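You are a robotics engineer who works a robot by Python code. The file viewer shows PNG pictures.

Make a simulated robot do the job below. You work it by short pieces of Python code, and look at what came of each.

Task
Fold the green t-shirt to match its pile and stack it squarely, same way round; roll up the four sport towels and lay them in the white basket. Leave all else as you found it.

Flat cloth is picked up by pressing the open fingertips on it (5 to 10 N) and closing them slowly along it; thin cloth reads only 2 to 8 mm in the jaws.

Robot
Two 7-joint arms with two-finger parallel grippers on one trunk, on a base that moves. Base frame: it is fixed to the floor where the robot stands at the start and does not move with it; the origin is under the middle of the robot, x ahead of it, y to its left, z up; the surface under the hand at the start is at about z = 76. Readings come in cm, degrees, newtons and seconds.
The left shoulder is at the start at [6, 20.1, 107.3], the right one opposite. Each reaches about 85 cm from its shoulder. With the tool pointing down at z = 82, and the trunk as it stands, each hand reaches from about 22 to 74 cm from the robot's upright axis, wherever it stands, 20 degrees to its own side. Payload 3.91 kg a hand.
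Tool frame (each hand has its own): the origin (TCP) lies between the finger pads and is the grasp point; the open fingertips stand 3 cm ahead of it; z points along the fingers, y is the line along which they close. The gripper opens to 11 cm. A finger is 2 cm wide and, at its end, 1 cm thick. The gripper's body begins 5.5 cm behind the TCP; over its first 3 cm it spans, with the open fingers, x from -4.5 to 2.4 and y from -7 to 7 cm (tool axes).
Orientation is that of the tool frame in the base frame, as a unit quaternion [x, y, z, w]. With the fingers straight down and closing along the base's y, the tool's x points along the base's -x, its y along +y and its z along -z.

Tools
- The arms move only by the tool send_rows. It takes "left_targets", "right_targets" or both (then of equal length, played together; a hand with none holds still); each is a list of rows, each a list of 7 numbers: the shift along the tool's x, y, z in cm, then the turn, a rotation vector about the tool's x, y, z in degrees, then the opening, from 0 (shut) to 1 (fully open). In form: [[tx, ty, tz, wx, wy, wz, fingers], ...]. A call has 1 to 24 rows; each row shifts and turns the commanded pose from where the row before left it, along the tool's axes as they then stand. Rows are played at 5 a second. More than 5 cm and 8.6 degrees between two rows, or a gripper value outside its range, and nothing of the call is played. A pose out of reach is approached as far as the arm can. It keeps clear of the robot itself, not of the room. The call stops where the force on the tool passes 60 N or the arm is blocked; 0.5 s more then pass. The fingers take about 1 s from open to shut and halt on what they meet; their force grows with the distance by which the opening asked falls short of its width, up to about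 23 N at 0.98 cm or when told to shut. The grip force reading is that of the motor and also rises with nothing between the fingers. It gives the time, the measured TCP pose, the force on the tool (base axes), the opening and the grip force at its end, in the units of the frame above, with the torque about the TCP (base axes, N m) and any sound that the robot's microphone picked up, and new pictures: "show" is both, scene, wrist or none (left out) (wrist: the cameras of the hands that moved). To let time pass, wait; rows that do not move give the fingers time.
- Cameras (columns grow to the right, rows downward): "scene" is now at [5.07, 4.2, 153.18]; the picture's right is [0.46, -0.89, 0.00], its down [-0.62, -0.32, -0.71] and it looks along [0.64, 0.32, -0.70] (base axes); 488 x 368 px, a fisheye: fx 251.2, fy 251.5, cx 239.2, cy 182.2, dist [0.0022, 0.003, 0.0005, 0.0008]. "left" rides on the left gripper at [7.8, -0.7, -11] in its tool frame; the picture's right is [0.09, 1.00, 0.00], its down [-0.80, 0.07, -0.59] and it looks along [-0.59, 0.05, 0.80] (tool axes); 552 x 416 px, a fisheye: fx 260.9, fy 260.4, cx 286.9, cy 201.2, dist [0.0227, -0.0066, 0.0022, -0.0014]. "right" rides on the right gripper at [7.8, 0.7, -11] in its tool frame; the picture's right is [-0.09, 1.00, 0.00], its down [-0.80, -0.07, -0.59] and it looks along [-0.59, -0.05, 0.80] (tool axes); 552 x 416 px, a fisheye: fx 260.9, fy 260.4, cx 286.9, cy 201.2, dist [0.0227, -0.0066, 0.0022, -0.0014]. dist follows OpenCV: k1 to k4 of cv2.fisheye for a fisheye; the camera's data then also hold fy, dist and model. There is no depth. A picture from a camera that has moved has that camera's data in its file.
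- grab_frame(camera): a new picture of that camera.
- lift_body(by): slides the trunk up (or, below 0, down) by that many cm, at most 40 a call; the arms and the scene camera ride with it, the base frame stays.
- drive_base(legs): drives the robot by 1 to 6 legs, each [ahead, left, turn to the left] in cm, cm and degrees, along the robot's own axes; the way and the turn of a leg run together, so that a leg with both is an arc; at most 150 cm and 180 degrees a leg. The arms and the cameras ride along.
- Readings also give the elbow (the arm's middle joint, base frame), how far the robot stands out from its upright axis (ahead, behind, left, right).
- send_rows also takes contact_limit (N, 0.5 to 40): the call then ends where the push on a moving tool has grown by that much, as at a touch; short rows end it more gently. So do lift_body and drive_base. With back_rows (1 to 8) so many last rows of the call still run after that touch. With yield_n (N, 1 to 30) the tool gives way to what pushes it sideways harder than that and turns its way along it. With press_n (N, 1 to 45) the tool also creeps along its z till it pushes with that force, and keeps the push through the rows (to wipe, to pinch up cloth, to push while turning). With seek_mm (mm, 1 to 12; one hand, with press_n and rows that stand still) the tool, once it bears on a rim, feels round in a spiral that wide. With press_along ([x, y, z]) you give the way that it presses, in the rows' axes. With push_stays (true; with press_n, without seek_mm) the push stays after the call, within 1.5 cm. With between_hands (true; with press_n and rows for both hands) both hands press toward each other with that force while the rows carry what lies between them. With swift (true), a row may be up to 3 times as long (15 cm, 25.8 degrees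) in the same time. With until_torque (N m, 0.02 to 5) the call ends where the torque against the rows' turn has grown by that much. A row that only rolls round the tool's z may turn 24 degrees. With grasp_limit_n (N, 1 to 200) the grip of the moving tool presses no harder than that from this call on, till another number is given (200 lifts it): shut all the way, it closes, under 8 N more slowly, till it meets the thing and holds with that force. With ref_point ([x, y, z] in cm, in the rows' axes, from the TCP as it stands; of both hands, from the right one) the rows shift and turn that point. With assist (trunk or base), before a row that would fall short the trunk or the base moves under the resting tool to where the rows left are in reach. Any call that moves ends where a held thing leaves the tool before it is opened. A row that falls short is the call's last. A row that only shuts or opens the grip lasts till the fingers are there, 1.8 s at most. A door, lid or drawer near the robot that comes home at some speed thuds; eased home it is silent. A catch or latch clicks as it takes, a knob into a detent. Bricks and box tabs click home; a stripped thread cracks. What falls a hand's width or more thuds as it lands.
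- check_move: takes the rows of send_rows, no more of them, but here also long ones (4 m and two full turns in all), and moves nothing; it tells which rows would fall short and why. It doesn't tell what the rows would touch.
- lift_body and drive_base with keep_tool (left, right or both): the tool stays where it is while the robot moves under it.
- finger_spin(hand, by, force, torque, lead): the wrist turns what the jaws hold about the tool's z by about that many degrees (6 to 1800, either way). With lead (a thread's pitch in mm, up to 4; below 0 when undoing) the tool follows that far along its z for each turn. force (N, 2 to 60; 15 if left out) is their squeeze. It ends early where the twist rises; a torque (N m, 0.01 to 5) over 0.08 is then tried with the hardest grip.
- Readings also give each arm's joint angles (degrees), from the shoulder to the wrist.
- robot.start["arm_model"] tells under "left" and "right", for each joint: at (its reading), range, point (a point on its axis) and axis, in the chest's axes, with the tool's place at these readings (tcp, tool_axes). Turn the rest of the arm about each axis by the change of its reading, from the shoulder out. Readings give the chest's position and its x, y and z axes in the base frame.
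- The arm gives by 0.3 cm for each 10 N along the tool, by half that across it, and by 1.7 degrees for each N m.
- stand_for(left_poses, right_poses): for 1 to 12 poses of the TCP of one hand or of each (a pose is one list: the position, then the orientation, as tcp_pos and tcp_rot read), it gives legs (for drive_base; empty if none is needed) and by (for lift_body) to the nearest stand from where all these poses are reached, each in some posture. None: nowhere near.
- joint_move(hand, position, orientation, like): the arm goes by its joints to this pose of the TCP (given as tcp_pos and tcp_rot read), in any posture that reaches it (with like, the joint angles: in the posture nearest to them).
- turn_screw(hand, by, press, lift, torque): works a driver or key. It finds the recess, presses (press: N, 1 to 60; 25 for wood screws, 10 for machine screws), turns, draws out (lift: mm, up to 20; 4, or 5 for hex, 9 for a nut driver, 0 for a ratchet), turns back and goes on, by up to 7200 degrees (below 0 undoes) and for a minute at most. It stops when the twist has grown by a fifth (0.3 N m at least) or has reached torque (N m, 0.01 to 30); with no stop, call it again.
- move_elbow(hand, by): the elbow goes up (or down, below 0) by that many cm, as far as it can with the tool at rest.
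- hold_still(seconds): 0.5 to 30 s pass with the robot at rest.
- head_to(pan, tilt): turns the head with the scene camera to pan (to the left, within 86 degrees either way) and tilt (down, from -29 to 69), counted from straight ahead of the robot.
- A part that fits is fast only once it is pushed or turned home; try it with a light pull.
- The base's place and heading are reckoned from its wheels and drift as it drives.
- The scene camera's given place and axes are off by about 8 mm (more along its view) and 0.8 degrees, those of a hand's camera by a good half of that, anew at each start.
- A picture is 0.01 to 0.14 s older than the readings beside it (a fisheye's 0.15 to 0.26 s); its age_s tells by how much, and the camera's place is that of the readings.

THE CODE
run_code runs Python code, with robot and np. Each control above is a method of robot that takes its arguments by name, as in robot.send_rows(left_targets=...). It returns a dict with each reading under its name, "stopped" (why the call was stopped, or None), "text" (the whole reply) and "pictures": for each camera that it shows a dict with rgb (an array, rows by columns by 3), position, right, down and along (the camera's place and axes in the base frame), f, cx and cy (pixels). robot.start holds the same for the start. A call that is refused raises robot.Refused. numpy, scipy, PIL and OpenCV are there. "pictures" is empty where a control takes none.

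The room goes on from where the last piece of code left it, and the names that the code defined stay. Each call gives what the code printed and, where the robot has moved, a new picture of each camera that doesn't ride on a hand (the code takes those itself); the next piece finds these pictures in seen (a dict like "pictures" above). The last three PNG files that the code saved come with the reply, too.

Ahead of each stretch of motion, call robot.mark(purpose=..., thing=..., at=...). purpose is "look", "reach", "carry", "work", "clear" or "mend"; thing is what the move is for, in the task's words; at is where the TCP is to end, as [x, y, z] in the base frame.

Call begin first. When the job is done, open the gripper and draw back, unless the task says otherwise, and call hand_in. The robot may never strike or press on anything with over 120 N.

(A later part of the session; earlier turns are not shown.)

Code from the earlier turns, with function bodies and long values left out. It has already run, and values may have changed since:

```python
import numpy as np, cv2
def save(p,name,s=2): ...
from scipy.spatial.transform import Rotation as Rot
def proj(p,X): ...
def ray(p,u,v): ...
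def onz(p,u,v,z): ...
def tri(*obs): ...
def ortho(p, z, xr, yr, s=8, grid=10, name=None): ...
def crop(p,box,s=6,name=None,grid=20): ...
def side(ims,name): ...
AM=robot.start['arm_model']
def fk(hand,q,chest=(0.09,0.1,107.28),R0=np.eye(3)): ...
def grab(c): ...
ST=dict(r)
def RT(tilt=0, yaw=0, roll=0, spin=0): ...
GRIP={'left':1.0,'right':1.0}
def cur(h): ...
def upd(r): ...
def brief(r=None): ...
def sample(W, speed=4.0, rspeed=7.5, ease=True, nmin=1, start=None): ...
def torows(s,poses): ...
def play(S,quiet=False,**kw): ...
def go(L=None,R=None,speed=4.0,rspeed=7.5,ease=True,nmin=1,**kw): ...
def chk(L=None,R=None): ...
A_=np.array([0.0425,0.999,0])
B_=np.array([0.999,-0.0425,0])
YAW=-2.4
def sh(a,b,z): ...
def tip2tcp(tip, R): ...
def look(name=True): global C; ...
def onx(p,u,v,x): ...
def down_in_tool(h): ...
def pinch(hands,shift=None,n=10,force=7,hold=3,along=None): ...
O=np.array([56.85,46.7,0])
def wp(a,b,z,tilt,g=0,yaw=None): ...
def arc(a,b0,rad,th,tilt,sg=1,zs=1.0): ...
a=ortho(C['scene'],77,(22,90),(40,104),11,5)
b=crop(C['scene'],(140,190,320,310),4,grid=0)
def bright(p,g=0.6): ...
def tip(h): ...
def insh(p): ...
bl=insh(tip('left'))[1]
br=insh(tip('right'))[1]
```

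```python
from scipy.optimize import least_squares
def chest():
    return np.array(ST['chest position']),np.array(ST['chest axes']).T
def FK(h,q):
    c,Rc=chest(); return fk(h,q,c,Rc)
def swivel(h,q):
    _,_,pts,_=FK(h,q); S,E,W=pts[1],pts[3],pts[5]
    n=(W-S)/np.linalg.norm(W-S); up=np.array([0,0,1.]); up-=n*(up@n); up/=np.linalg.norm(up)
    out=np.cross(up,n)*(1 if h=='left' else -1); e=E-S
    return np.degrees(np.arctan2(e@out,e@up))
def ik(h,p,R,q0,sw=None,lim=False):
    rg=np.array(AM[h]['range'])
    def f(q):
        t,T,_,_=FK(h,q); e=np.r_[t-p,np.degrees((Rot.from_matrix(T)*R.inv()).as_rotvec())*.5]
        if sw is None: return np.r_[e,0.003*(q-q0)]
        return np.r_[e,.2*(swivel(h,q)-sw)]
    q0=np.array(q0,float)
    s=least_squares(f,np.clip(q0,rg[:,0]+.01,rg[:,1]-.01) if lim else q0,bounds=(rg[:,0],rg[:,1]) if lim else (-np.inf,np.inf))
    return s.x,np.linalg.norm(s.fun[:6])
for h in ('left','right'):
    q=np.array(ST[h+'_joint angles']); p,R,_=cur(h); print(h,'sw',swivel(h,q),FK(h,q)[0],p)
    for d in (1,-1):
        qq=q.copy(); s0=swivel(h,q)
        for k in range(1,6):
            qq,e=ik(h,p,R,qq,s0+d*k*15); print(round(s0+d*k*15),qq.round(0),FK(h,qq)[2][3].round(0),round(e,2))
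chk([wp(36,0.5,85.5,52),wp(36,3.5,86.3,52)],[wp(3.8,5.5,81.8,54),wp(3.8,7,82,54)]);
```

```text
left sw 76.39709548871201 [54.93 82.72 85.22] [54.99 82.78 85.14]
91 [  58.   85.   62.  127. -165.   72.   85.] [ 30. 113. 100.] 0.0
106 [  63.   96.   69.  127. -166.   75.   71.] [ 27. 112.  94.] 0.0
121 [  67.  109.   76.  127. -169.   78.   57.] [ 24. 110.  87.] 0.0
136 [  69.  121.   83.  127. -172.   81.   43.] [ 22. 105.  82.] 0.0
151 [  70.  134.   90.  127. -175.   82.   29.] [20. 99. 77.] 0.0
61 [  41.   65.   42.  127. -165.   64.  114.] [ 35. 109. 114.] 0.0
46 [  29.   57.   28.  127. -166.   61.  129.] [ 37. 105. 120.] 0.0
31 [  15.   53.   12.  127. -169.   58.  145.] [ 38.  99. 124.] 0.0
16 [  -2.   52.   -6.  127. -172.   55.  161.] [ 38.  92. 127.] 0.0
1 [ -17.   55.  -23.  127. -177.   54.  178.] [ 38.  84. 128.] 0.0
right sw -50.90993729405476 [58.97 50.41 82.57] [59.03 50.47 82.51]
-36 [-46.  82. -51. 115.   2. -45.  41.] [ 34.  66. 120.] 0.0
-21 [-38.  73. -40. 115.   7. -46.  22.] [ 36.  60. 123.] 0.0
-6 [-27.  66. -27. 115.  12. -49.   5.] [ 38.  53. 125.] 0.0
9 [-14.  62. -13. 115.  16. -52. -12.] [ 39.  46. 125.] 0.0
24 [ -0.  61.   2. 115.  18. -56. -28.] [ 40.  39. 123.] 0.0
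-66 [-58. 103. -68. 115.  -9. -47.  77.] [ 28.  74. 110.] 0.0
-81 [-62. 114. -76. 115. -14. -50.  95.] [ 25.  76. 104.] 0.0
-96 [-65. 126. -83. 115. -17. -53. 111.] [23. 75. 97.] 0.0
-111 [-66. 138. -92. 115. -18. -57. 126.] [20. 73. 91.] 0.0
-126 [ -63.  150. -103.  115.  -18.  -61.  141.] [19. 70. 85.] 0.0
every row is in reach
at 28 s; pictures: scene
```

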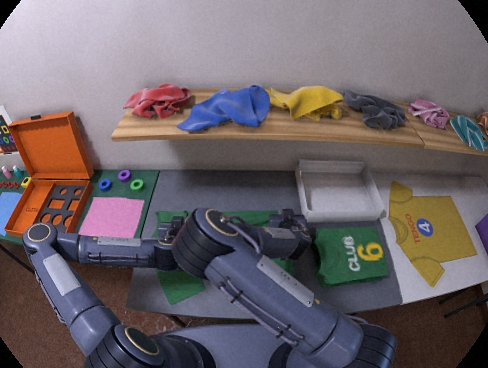

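```python
r=go([wp(36,1.0,86.2,52),wp(36,4.0,87.5,52)],[wp(3.8,5.8,82.0,54),wp(3.8,7.6,82.6,54)],speed=1.6,rspeed=4)
look(); ortho(C['scene'],77,(22,90),(40,104),11,5,'a.png'); crop(bright(C['left']),(0,0,552,200),2,'b.png',grid=0); crop(bright(C['right']),(0,0,552,200),2,'c.png',grid=0)
```

```text
t 29.8 stopped: None
left [60.57 82.64 90.09] z [ 0.79 -0.03 -0.62] y [ 0.04  1.   -0.  ] F [0.7, 0.7, 1.0] open 0.51 gf 3.4 elb [33.4, 110.7, 113.0] q [45.3, 65.5, 59.5, 118.3, -145.3, 59.9, 91.4]
right [62.71 50.19 85.17] z [ 0.81 -0.03 -0.59] y [0.04 1.   0.01] F [-0.3, 2.0, 0.7] open 0.48 gf 3.1 elb [32.4, 68.2, 119.3] q [-50.1, 84.2, -61.9, 110.0, -14.2, -38.6, 61.0]
["left joints allow a turn about the tool's z of: [320.0, -130.0]", "right joints allow a turn about the tool's z of: [300.0, -280.0]"]
at 30 s; pictures: scene, a.png, b.png, c.png
```

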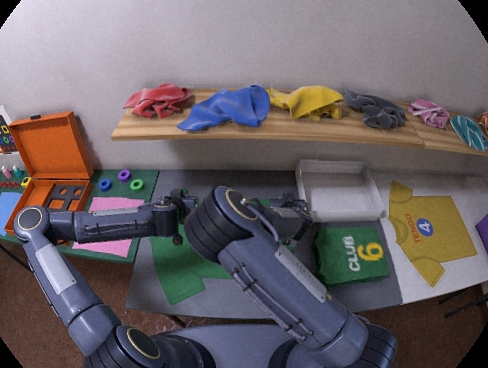

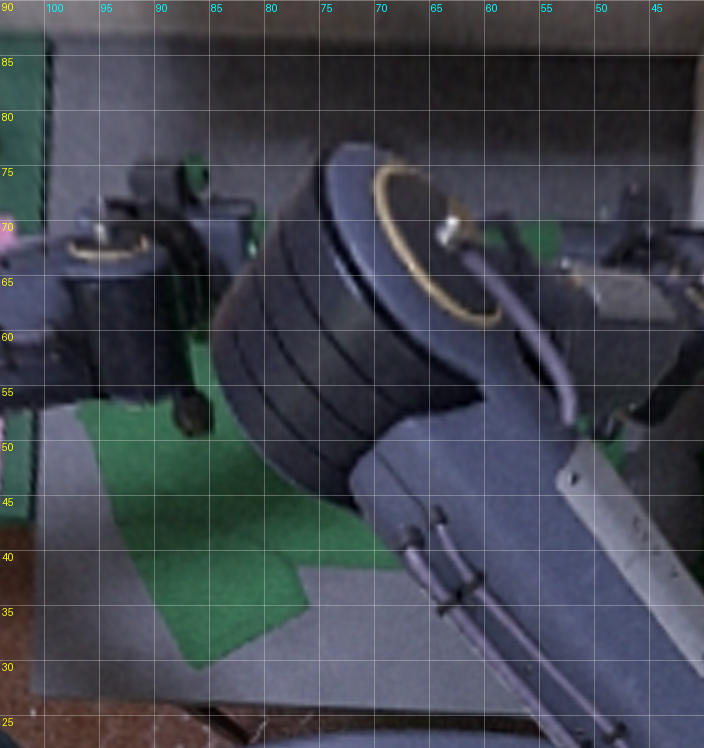

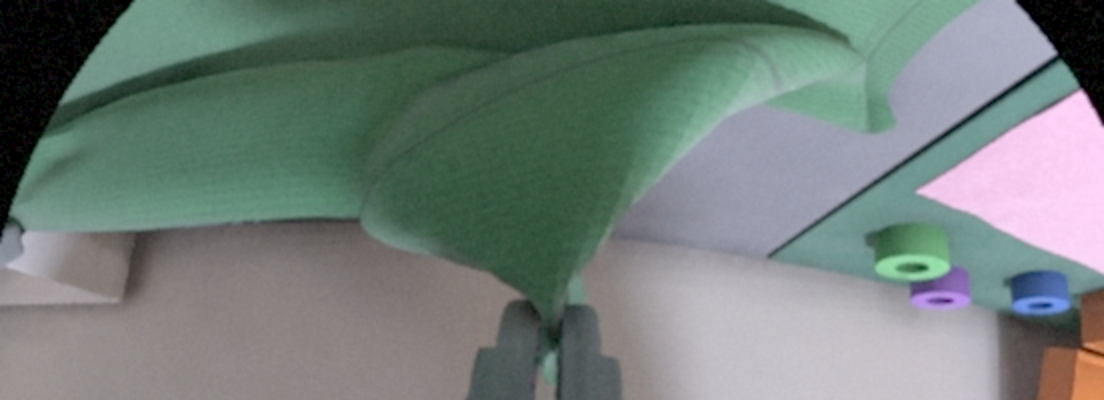

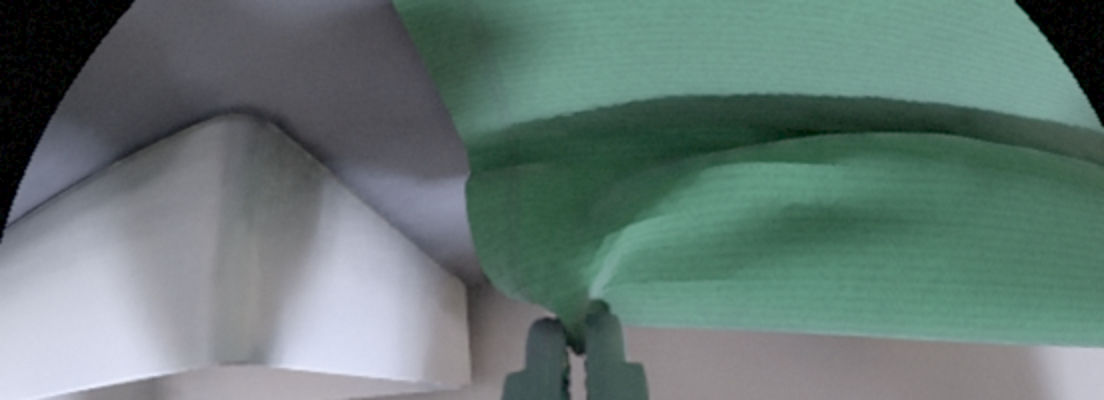

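```python
robot.mark(purpose="mend",thing="green t-shirt, far fold lies too far in",at=[70,82,92])
r=go([wp(36,9,89.0,54),wp(36,14.0,89.0,54)],[wp(3.8,9.6,83.0,54),wp(3.8,11.6,83.0,54)],speed=2.0,rspeed=4)
look(); ortho(C['scene'],77,(22,90),(40,104),11,5,'a.png'); crop(bright(C['left']),(0,0,552,200),2,'b.png',grid=20); crop(bright(C['right']),(0,0,552,200),2,'c.png',grid=20)
```

```text
t 31.9 stopped: None
left [70.43 82.1  91.46] z [ 0.81 -0.03 -0.59] y [0.04 1.   0.  ] F [0.7, 0.7, 1.1] open 0.51 gf 3.1 elb [36.8, 107.4, 112.7] q [37.0, 68.1, 58.0, 98.1, -140.1, 50.8, 82.7]
right [66.67 50.04 85.45] z [ 0.81 -0.04 -0.59] y [ 0.04  1.   -0.  ] F [-0.1, 2.3, 0.6] open 0.48 gf 2.8 elb [34.1, 66.3, 119.6] q [-46.0, 82.7, -61.2, 101.8, -17.6, -32.9, 61.0]
["left joints allow a turn about the tool's z of: [330.0, -140.0]", "right joints allow a turn about the tool's z of: [300.0, -280.0]"]
at 32 s; pictures: scene, a.png, b.png, c.png
```

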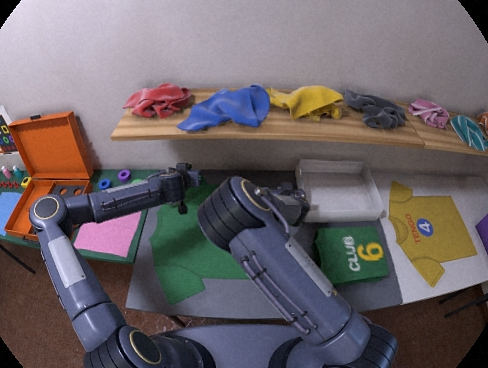

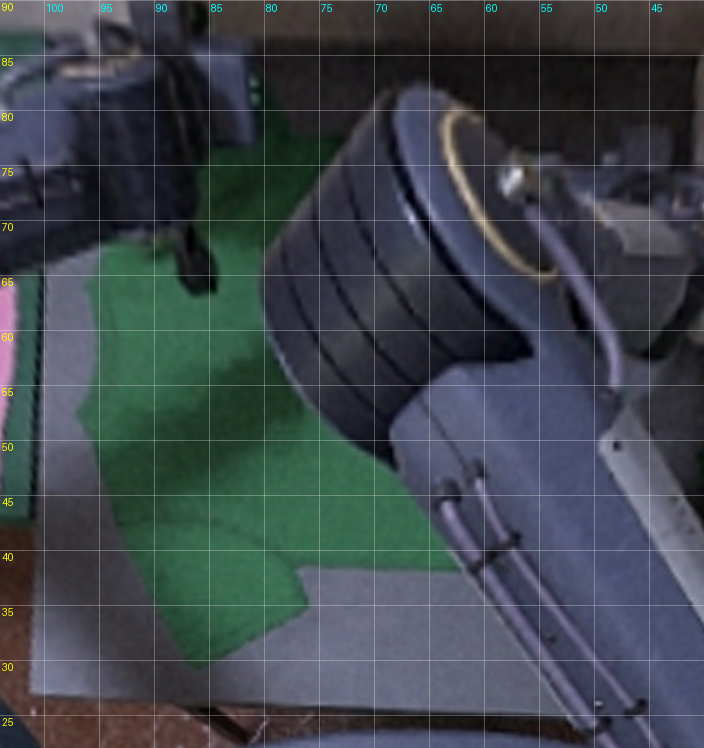

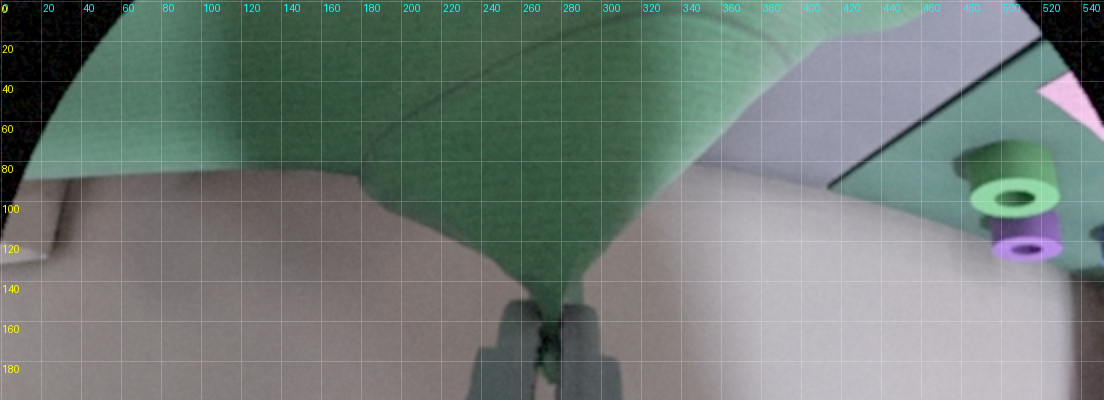

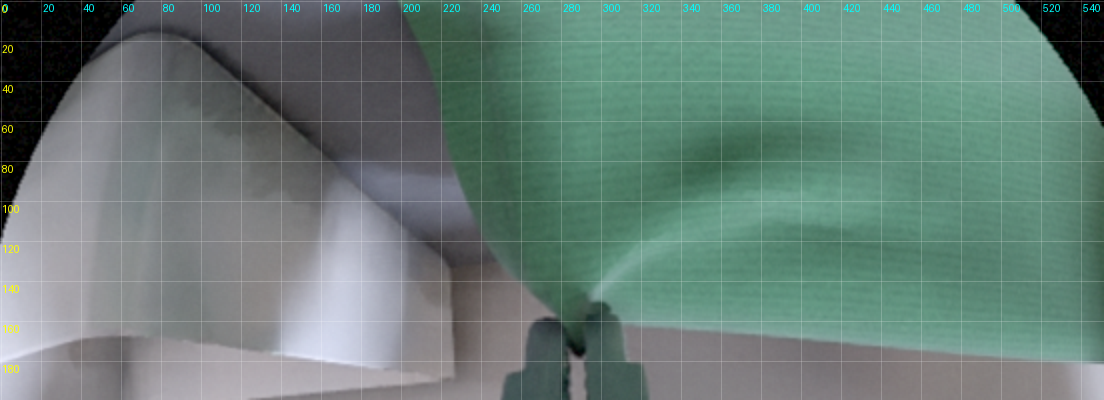

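```python
def wps(a,b,z,tilt,spin,g=0,yaw=None):
    R=RT(tilt,YAW if yaw is None else yaw,0,spin); return (sh(a,b,z)-3*R.apply([0,0,1]),R,g)
Rpath=[wp(3.6,15.3,79.0,40,0),wp(3.5,15.8,78.8,36,.35),wps(3,16.5,81,18,-45,.35),wps(2.2,17.0,79.0,0,-90,.35)]
Lpath=[wp(36,18,85.5,50),wp(36,18.5,85,50),wp(36,18.5,85,50),wp(36,18.5,85,50)]
chk(Lpath,Rpath+[wps(2.2,17.2,76.0,0,-90,.35)]);
```

```text
Traceback (most recent call last):
  File "code24", line 6, in <module>
    chk(Lpath,Rpath+[wps(2.2,17.2,76.0,0,-90,.35)]);
    ~~~^^^^^^^^^^^^^^^^^^^^^^^^^^^^^^^^^^^^^^^^^^^^
  File "code10", line 77, in chk
    r=robot.check_move(**a); print(r['text']); return r
Refused: give rows for one hand, or as many for the one as for the other
at 32 s; pictures: none, as the robot has not moved
```

```python
chk(Lpath+Lpath[-1:],Rpath+[wps(2.2,17.2,76.0,0,-90,.35)]);
q=np.array(ST['right_joint angles'])
for w in Rpath+[wps(2.2,17.2,76.0,0,-90,.35)]:
    q,e=ik('right',w[0],w[1],q); print(q.round(0),FK('right',q)[2][[3,5]].round(1).tolist(),round(e,2))
```

```text
every row is in reach
[-25.  70. -36.  83. -37.  -6.  54.] [[39.5, 53.7, 122.6], [57.9, 50.3, 97.6]] 0.0
[-18.  67. -25.  79. -40.   4.  48.] [[40.3, 49.4, 122.8], [59.7, 50.1, 98.3]] 0.0
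[ -9.  67. -12.  61. -17.  37.  61.] [[41.2, 45.0, 121.5], [66.2, 49.3, 103.3]] 0.0
[ -4.  84. -12.  23.  -9.  74.  97.] [[44.1, 46.0, 111.3], [73.9, 48.2, 102.5]] 0.01
[ -3.  89. -12.  18.  -9.  74.  96.] [[44.3, 46.2, 108.3], [74.1, 48.2, 99.5]] 0.0
at 32 s; pictures: scene
```

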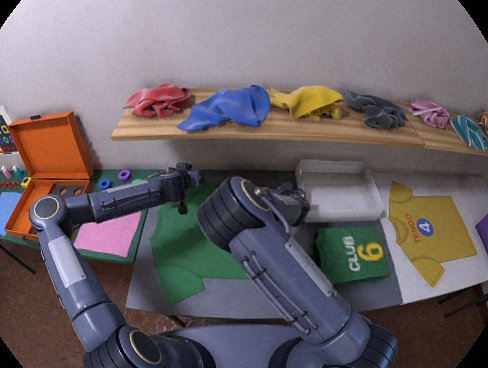

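```python
def wq(a,b,z,tilt,roll,spin,g=0):
    R=RT(tilt,YAW,roll,spin); return (sh(a,b,z)-3*R.apply([0,0,1])+np.array([0,0,.5]),R,g)
Rpath=[wq(3.8,11.0,81.8,48,4,25),wq(3.7,7.6,80.8,42,10,60),wq(3.6,4.8,79.3,38,15,90)]
Lpath=[wp(36,13.3,87.0,52),wp(36,8,83.3,50),wp(36,2.6,80.0,48)]
x=chk(Lpath,Rpath)
if x['text'].startswith('every'):
    robot.mark(purpose="work",thing="green t-shirt, fold the far side in",at=[59,82.5,82.7])
    r=go(Lpath,Rpath,speed=1.6,rspeed=7)
    look(); ortho(C['scene'],77,(22,90),(40,104),11,5,'a.png'); crop(bright(C['left']),(0,0,552,200),2,'b.png',grid=20); crop(bright(C['right']),(0,0,552,260),2,'c.png',grid=20)
```

```text
every row is in reach
t 35.3 stopped: None
left [59.35 82.69 82.68] z [ 0.74 -0.03 -0.67] y [0.04 1.   0.  ] F [0.8, -0.1, 0.9] open 0.54 gf 3.4 elb [34.2, 110.6, 107.9] q [46.4, 74.2, 52.9, 116.0, -152.8, 59.9, 92.4]
right [60.08 49.37 82.08] z [ 0.6   0.24 -0.76] y [-0.79  0.03 -0.62] F [0.3, 2.6, 0.9] open 0.45 gf 2.3 elb [34.1, 69.3, 111.0] q [-45.9, 98.3, -79.6, 107.7, -44.1, -67.1, 6.3]
["left joints allow a turn about the tool's z of: [320.0, -130.0]", "right joints allow a turn about the tool's z of: [360.0, -190.0]"]
at 35 s; pictures: scene, a.png, b.png, c.png
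```

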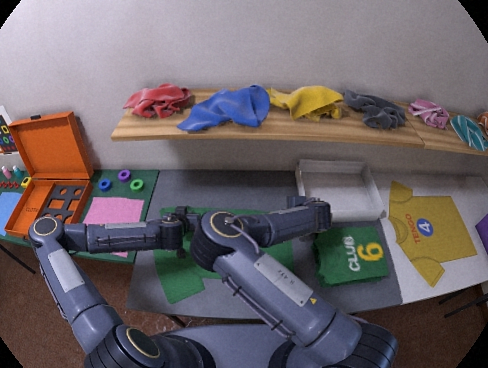

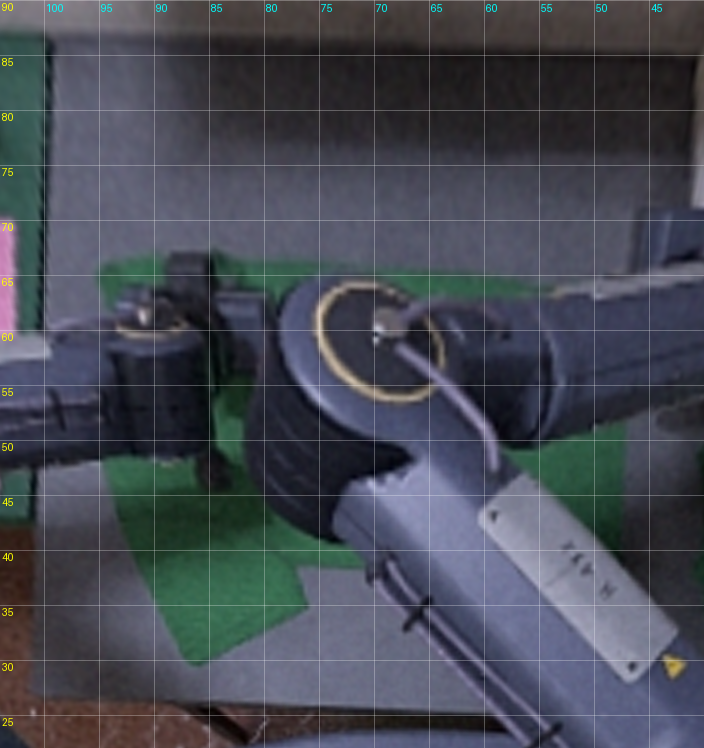

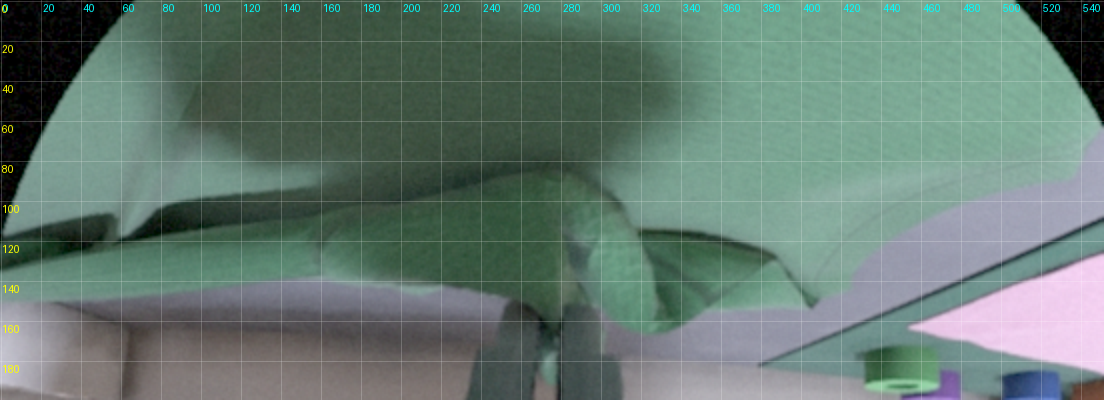

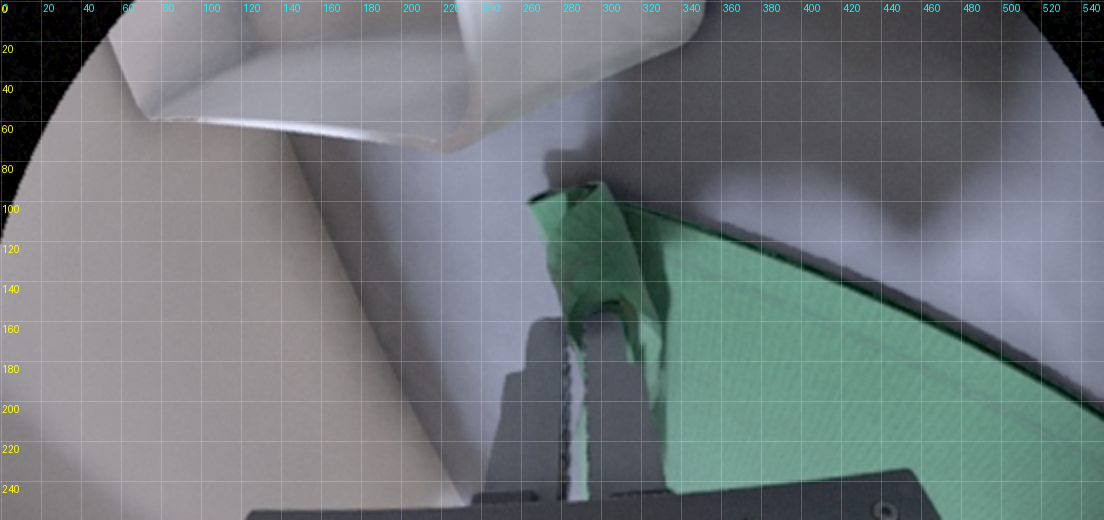

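```python
print(insh(onz(C['right'],262,100,77)),insh(onz(C['right'],300,90,77.5)),insh(onz(C['right'],310,100,76.2)),insh(onz(C['right'],540,203,76.2)))
print(insh(onz(C['left'],58,120,76.5)),insh(onz(C['left'],92,45,76.3)),insh(onz(C['left'],425,140,76.3)),insh(onz(C['left'],405,152,76.8)),insh(onz(C['left'],538,88,76.3)))
crop(bright(C['right']),(220,60,400,260),5,'a.png',grid=0);crop(bright(C['left']),(0,30,460,200),3,'b.png',grid=0)
```

```text
[ 1.18  8.73 77.  ] [-0.69  5.14 77.5 ] [ 0.67  5.35 76.2 ] [ 0.86 -9.4  76.2 ]
[14.88  4.86 76.5 ] [25.71 -3.8  76.3 ] [47.76  6.12 76.3 ] [47.04  8.58 76.8 ] [49.11 -5.01 76.3 ]
at 35 s; pictures: a.png, b.png
```

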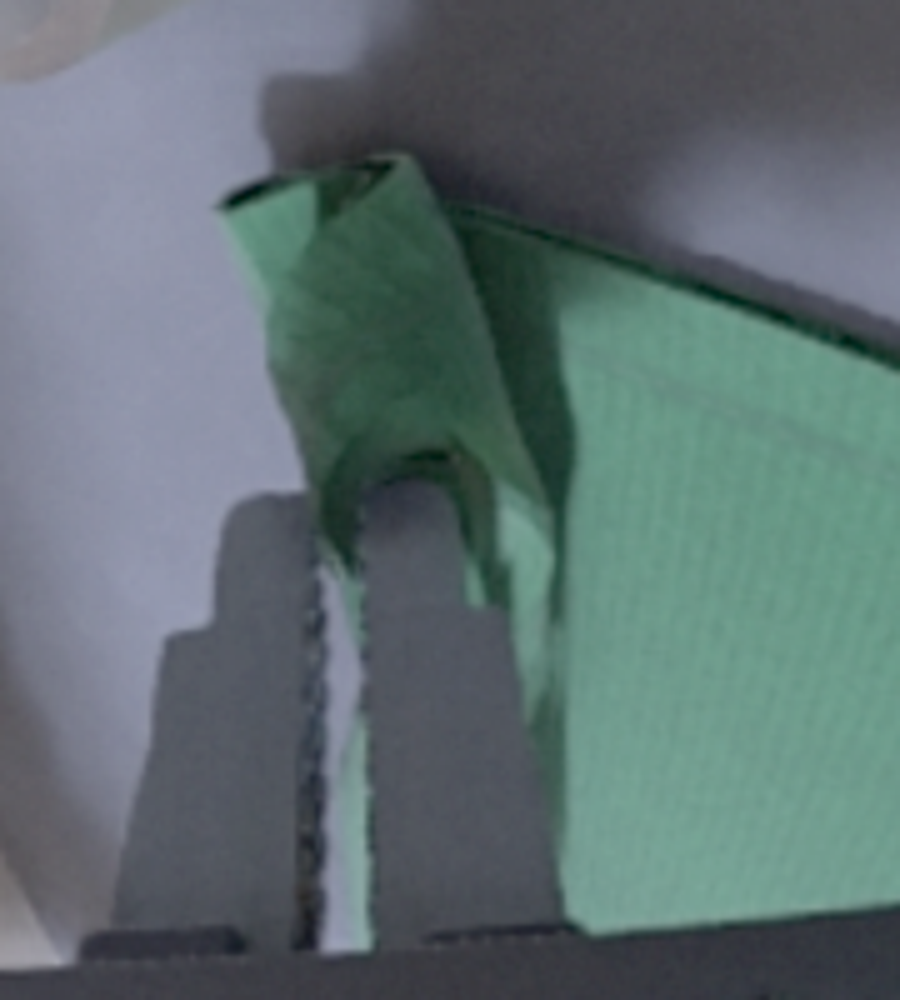

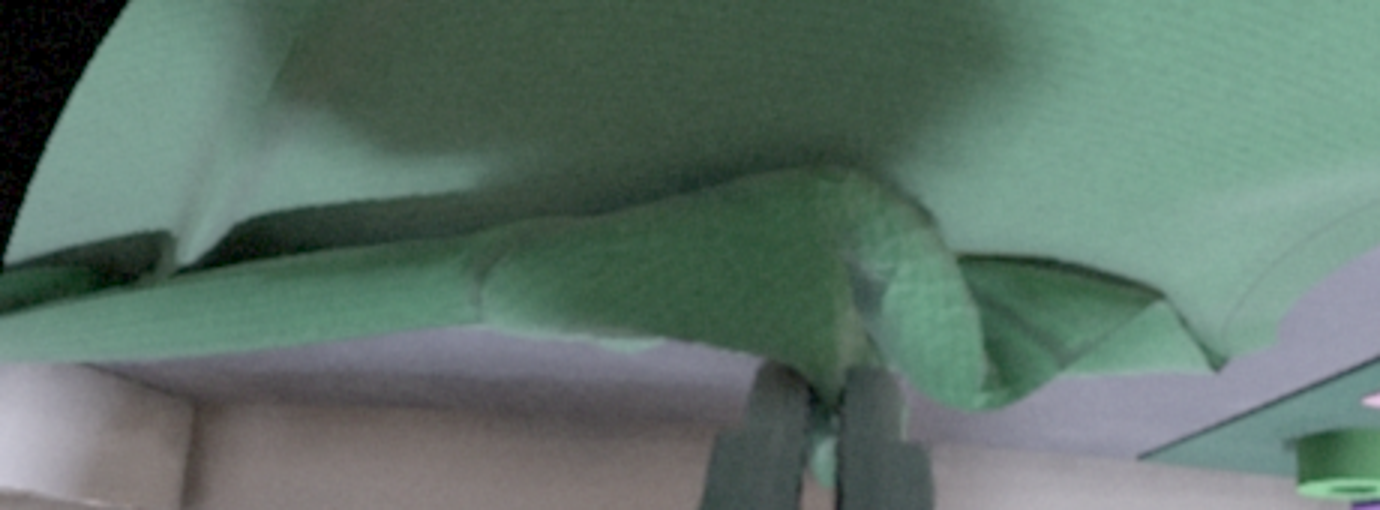

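```python
robot.mark(purpose="mend",thing="green t-shirt, lay the bunched flap flat again",at=[80.8,82,80])
Rpath=[wq(3.8,8,81.3,44,9,55),wq(3.8,12.5,81.5,48,3,15),wp(3.8,15.2,79.2,40),wp(3.8,16.3,77.0,30)]
Lpath=[wp(36,9,85,50),wp(36,17.5,85.3,50),wp(36.2,22,80.5,40),wp(36.3,23.5,77.0,30)]
x=chk(Lpath,Rpath)
if x['text'].startswith('every'):
    S=sample({'left':Lpath,'right':Rpath},2.6,8)
    for h in S: S[h]+=[(S[h][-1][0],S[h][-1][1],.36)]
    r=play(S)
    look(); ortho(C['scene'],76.2,(22,90),(40,104),11,5,'a.png'); crop(bright(C['left']),(0,0,552,200),2,'b.png',grid=0); crop(bright(C['right']),(0,0,552,200),2,'c.png',grid=0)
```

```text
every row is in reach
t 39.9 stopped: None
left [81.21 81.94 79.94] z [ 0.5  -0.02 -0.87] y [ 0.04  1.   -0.  ] F [0.4, 0.8, 0.6] open 3.9 gf 0.0 elb [43.4, 95.9, 105.1] q [18.7, 87.4, 55.9, 44.0, -97.1, 49.7, 31.1]
right [72.57 49.78 80.07] z [ 0.5  -0.02 -0.87] y [0.04 1.   0.  ] F [0.0, 1.2, 0.7] open 3.94 gf 0.0 elb [41.4, 42.1, 120.1] q [-3.2, 67.6, -1.4, 71.6, -62.0, 20.4, 54.1]
["left joints allow a turn about the tool's z of: [200.0, -140.0]", "right joints allow a turn about the tool's z of: [210.0, -230.0]"]
at 40 s; pictures: scene, a.png, b.png, c.png
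```

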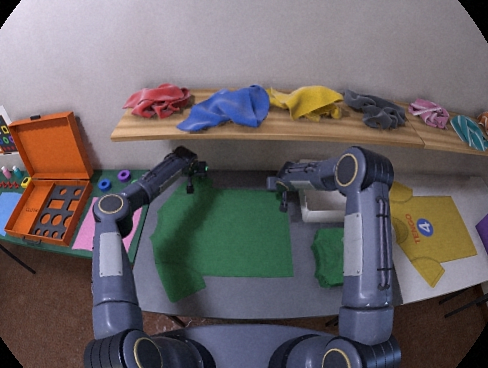

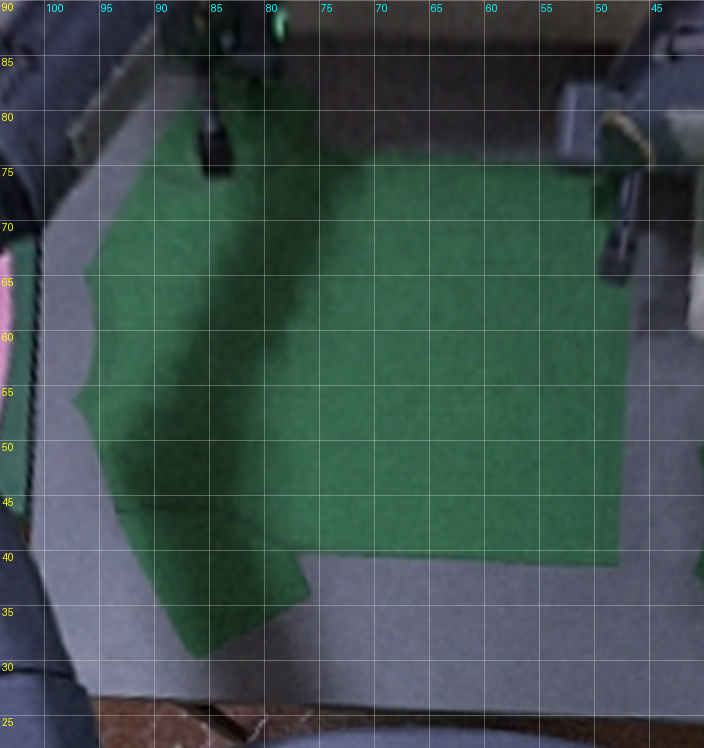

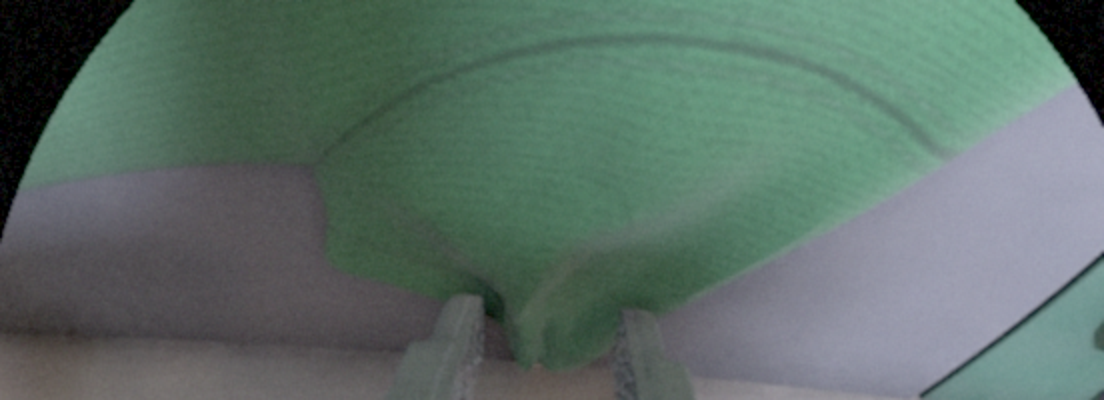

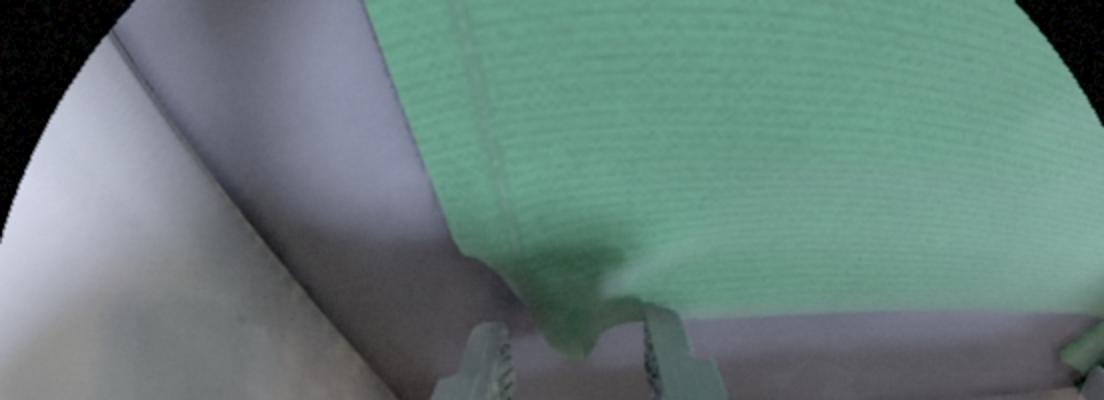

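```python
O=np.array([57.3,47.0,0]); A_=np.array([0.047,0.999,0]); B_=np.array([0.999,-0.047,0]); YAW=-2.7
robot.mark(purpose="reach",thing="green t-shirt, near sleeve and near hem corner",at=[34.5,84,79.2])
Lpath=[wp(36.3,21,80.5,32,.33),wps(36,4,83,25,-25,.33),wps(35.8,-17.3,81,0,-90,.33)]
Rpath=[wp(3.8,13.5,80.5,32,.33),wps(3,1,82.5,25,25,.33),wps(1.9,-9.2,81,0,90,.33)]
x=chk(Lpath,Rpath)
if x['text'].startswith('every'):
    r=go(Lpath,Rpath,speed=4.2)
    r=upd(robot.drive_base(legs=[[-7,0,0]])); brief(); print(ST['robot x, y, heading'])
    look(); ortho(C['scene'],76.2,(15,90),(40,104),11,5,'a.png')
    side([ortho(C['left'],76.2,(22,50),(70,100),20,2),ortho(C['right'],76.2,(26,54),(36,62),20,2)],'b.png')
```

```text
every row is in reach
t 43.5 stopped: None
left [41.66 83.54 84.23] z [-0.01  0.   -1.  ] y [ 1.   -0.05 -0.01] F [0.3, 0.3, 0.0] open 3.62 gf 0.1 elb [32.2, 109.6, 119.0] q [42.5, 55.0, 54.8, 124.1, -82.4, 63.1, -22.8]
right [48.13 49.43 83.94] z [-0.  0. -1.] y [-1.    0.05  0.  ] F [0.3, 0.2, 0.3] open 3.65 gf 0.0 elb [34.4, 32.8, 127.2] q [10.9, 47.2, 20.7, 108.7, -56.4, 43.3, -36.7]
["left joints allow a turn about the tool's z of: [150.0, -200.0]", "right joints allow a turn about the tool's z of: [310.0, -140.0]"]
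t 44.8 stopped: None
left [34.55 83.76 84.26] z [-0.01  0.   -1.  ] y [ 1.   -0.05 -0.01] F [-0.1, 0.1, 0.2] open 3.62 gf 0.1 elb [25.1, 109.9, 119.0] q [42.5, 55.0, 54.8, 124.1, -82.4, 63.1, -22.7]
right [41.   49.7  83.99] z [-0.  0. -1.] y [-1.    0.05  0.  ] F [0.0, 0.1, 0.1] open 3.65 gf 0.0 elb [27.3, 33.0, 127.3] q [10.8, 47.1, 20.7, 108.8, -56.5, 43.3, -36.5]
[-2.12, 66.37, -1.1]
at 45 s; pictures: scene, a.png, b.png
```

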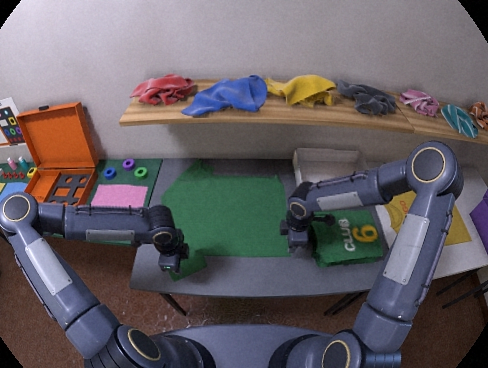

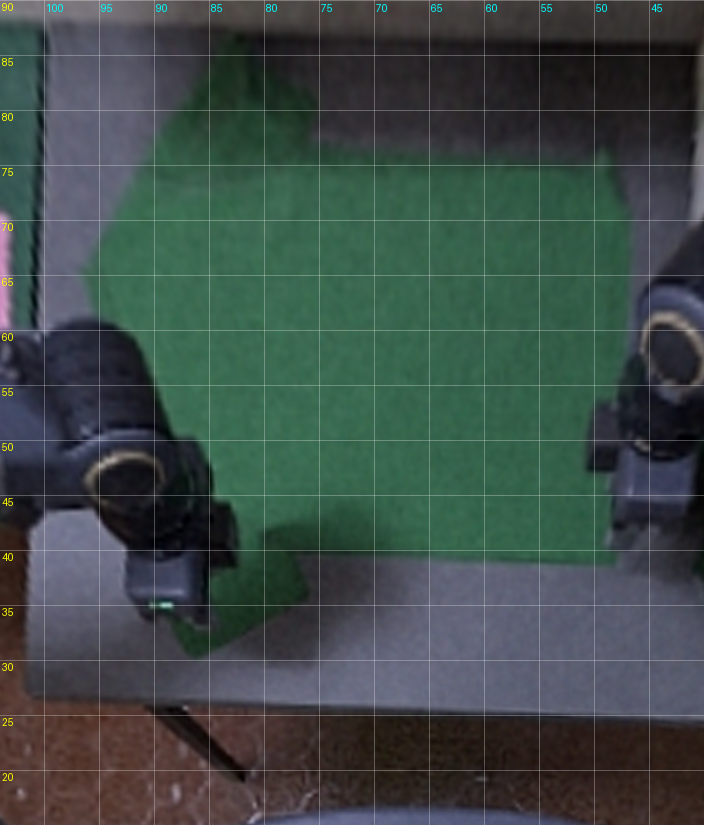

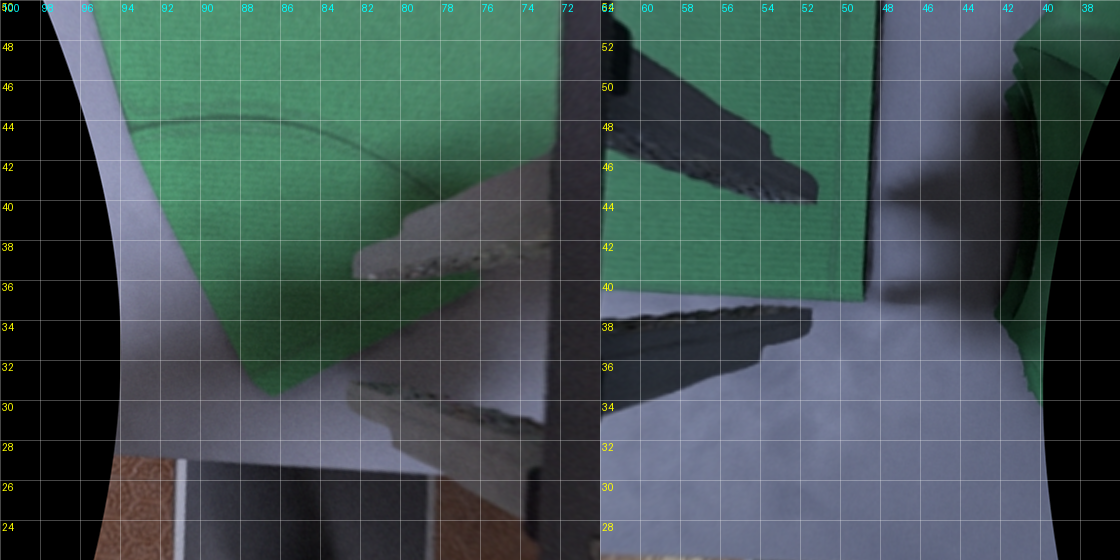

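```python
def press(hands,force=7,n=4,along=None):
    a={h+'_targets':[[0,0,0,0,0,0,GRIP[h]]]*n for h in hands}
    return upd(robot.send_rows(**a,press_n=force,press_along=along or down_in_tool(hands[0])))
RL=RT(0,YAW,0,-90); RR=RT(0,YAW,0,90)
r=go([((34.1,84.2,79.8),RL,.33)],[((41.1,50.4,79.8),RR,.33)],speed=2.5,quiet=True)
press(['left','right'],n=3); 
r=pinch(['left','right'],n=8)
look(); side([crop(bright(C['left']),(130,30,430,260),3,grid=0),crop(bright(C['right']),(130,30,430,260),3,grid=0)],'b.png')
```

```text
t 55.6 stopped: None
left [34.15 84.2  79.22] z [ 0.  0. -1.] y [ 1.   -0.05  0.  ] F [0.1, 0.4, 7.0] open 0.29 gf 23.4 elb [26.5, 109.8, 116.0] q [42.0, 60.8, 46.9, 123.5, -92.4, 58.8, -18.9]
right [41.2  50.43 79.14] z [ 0. -0. -1.] y [-1.    0.04 -0.  ] F [1.0, -0.7, 6.9] open 0.58 gf 4.9 elb [30.1, 34.6, 124.4] q [8.5, 54.3, 15.6, 107.0, -62.3, 37.6, -31.6]
["left joints allow a turn about the tool's z of: [150.0, -190.0]", "right joints allow a turn about the tool's z of: [310.0, -150.0]"]
at 56 s; pictures: scene, b.png
```

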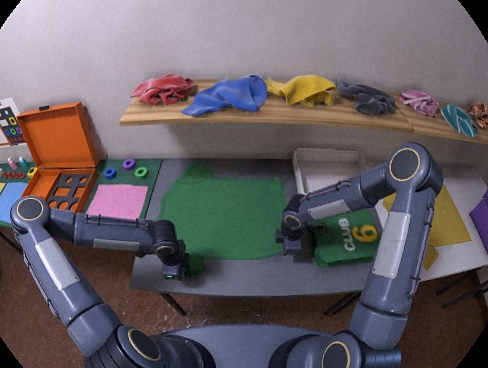

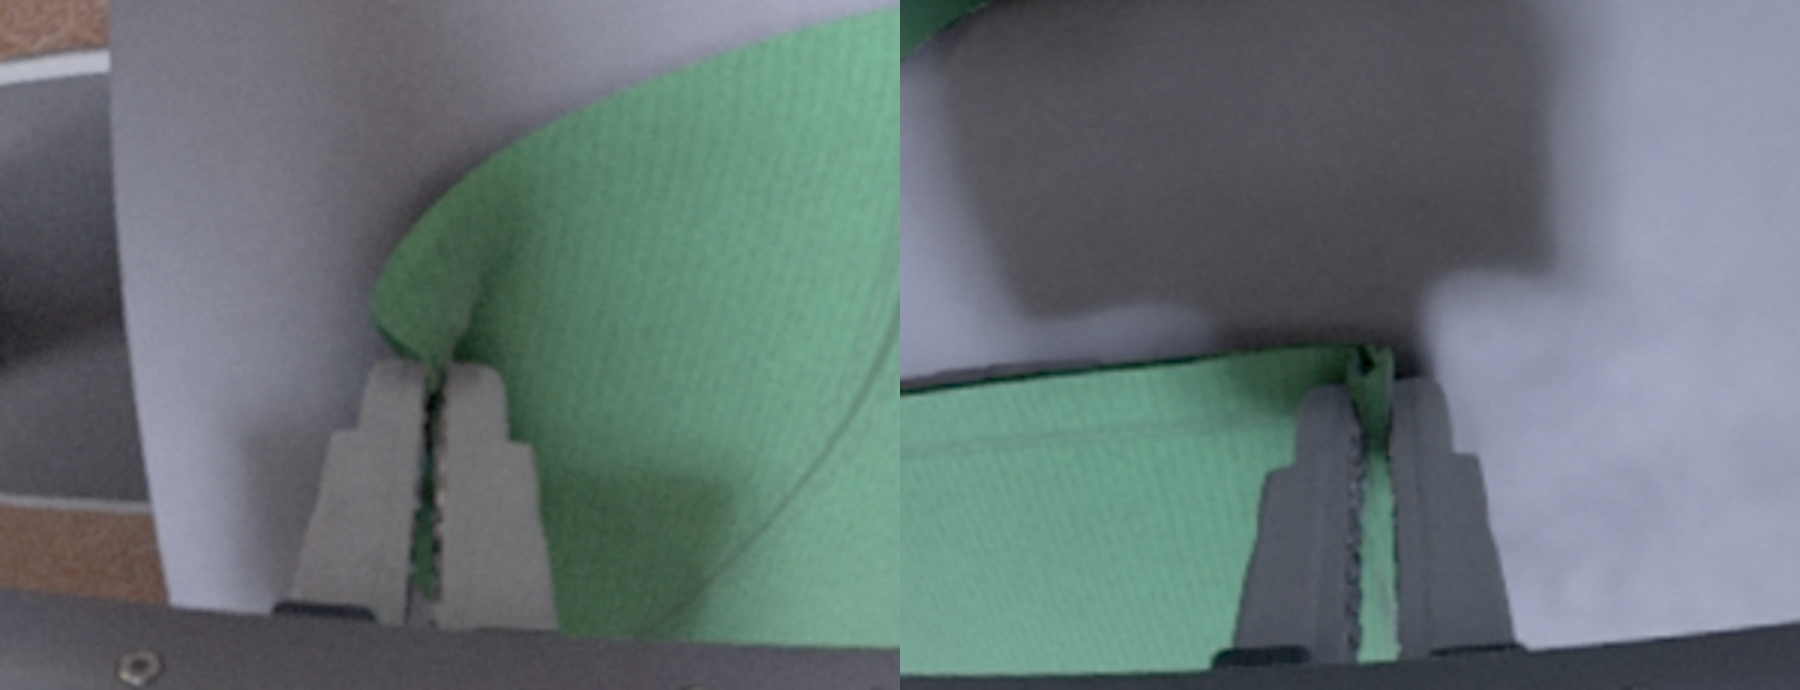

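```python
robot.mark(purpose="work",thing="green t-shirt, draw it nearer and fold the near side in",at=[45,84,82])
Lpath=[((31,84.35,81.5),RL,0),((23.6,84.8,84.0),RL,0)]
Rpath=[((37.8,50.5,80.8),RR,0),((29.6,50.8,81.7),RR,0)]
x=chk(Lpath,Rpath)
if x['text'].startswith('every'):
    r=go(Lpath,Rpath,speed=2.0)
    look(); ortho(C['scene'],76.2,(15,90),(40,104),11,5,'a.png')
    side([crop(bright(C['left']),(0,0,552,260),2,grid=0),crop(bright(C['right']),(0,0,400,260),2,grid=0)],'b.png')
```

```text
every row is in reach
t 58.5 stopped: None
left [23.54 84.78 83.78] z [-0.  0. -1.] y [ 1.   -0.05 -0.  ] F [0.4, 0.2, -0.3] open 0.29 gf 23.2 elb [22.2, 110.8, 121.4] q [46.9, 49.4, 52.2, 145.3, -93.5, 56.9, -5.4]
right [29.6  50.75 81.46] z [-0. -0. -1.] y [-1.    0.05 -0.  ] F [0.1, 0.1, 0.1] open 0.32 gf 22.3 elb [26.7, 37.0, 129.9] q [0.0, 44.3, 8.3, 130.8, -75.3, 26.8, -8.2]
["left joints allow a turn about the tool's z of: [160.0, -180.0]", "right joints allow a turn about the tool's z of: [320.0, -170.0]"]
at 59 s; pictures: scene, a.png, b.png
```

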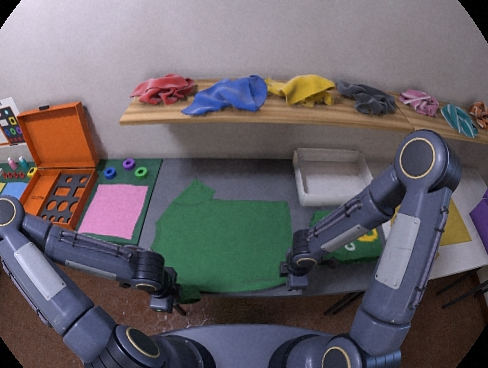

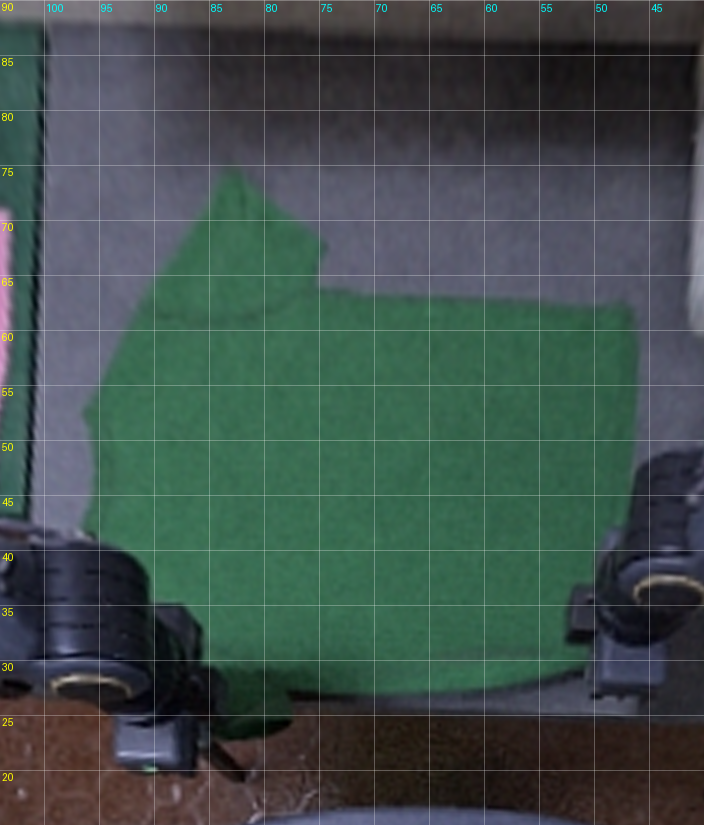

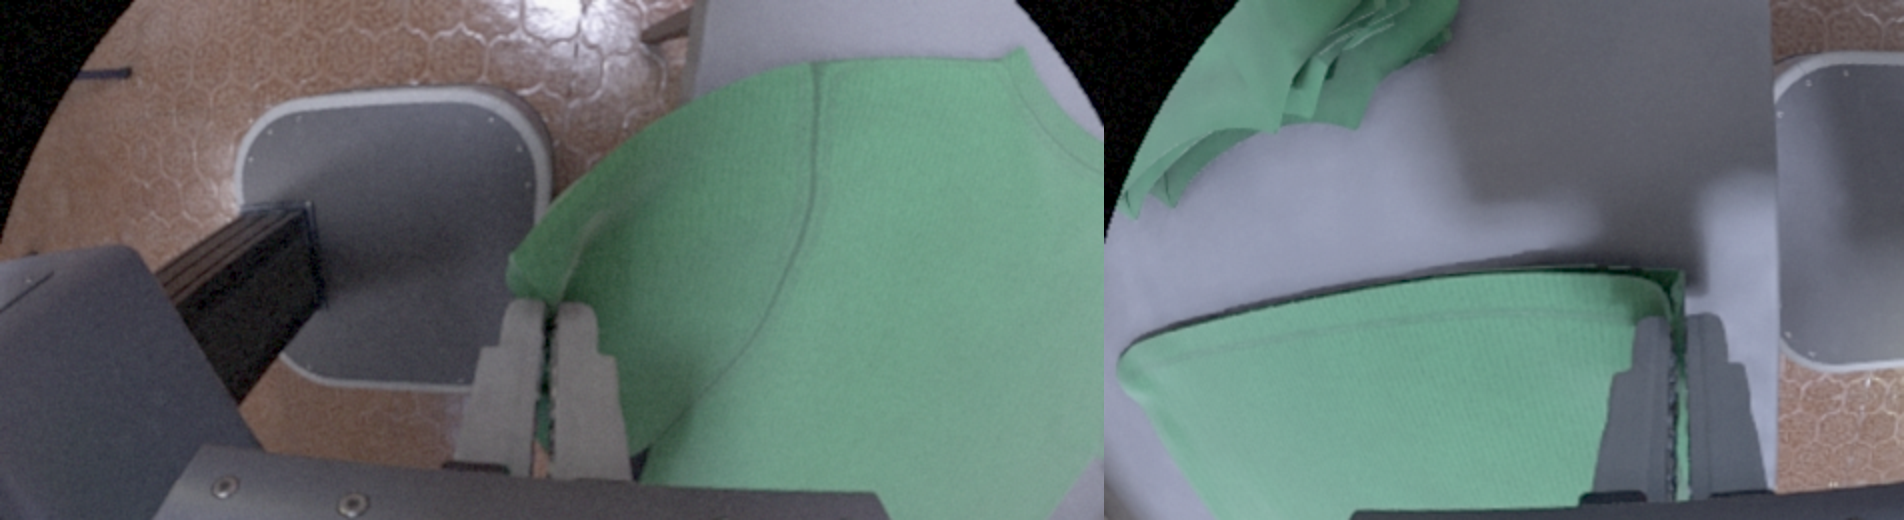

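```python
O=np.array([44.1,47.3,0]); A_=np.array([0.063,0.998,0]); B_=np.array([0.998,-0.063,0]); YAW=-3.6
Lpath=[wps(36.2,-17,85.3,-8,-90),wps(36.3,-9.5,87.0,-17,-90),wps(36.3,-3,83,-26,-90),wps(36.2,2.0,79.0,-32,-90)]
Rpath=[wps(2.3,-12.3,80.0,-12,90),wps(2.1,-9.6,80.4,-26,90),wps(2.1,-7.6,79.4,-38,90),wps(2.2,-6.0,78.2,-46,90)]
x=chk(Lpath,Rpath)
if x['text'].startswith('every'):
    r=go(Lpath,Rpath,speed=2.0,rspeed=5)
    look(); ortho(C['scene'],76.6,(20,80),(40,104),12,5,'a.png')
    side([crop(bright(C['left']),(0,0,552,260),2,grid=0),crop(bright(C['right']),(50,0,450,260),2,grid=0)],'b.png')
```

```text
every row is in reach
t 63.3 stopped: None
left [49.96 83.27 81.63] z [-0.52  0.03 -0.85] y [ 0.85 -0.05 -0.53] F [-0.9, -0.4, -0.7] open 0.29 gf 23.0 elb [35.5, 98.7, 108.9] q [21.0, 79.9, 48.1, 57.5, -59.9, 99.9, -61.8]
right [40.37 49.75 80.32] z [-0.72  0.05 -0.7 ] y [-0.69  0.05  0.72] F [-1.0, -0.7, -1.6] open 0.32 gf 23.5 elb [34.5, 35.0, 114.1] q [12.9, 73.2, 22.0, 70.3, -30.4, 90.5, -61.0]
["left joints allow a turn about the tool's z of: [110.0, -280.0]", "right joints allow a turn about the tool's z of: [290.0, -130.0]"]
at 63 s; pictures: scene, a.png, b.png
```

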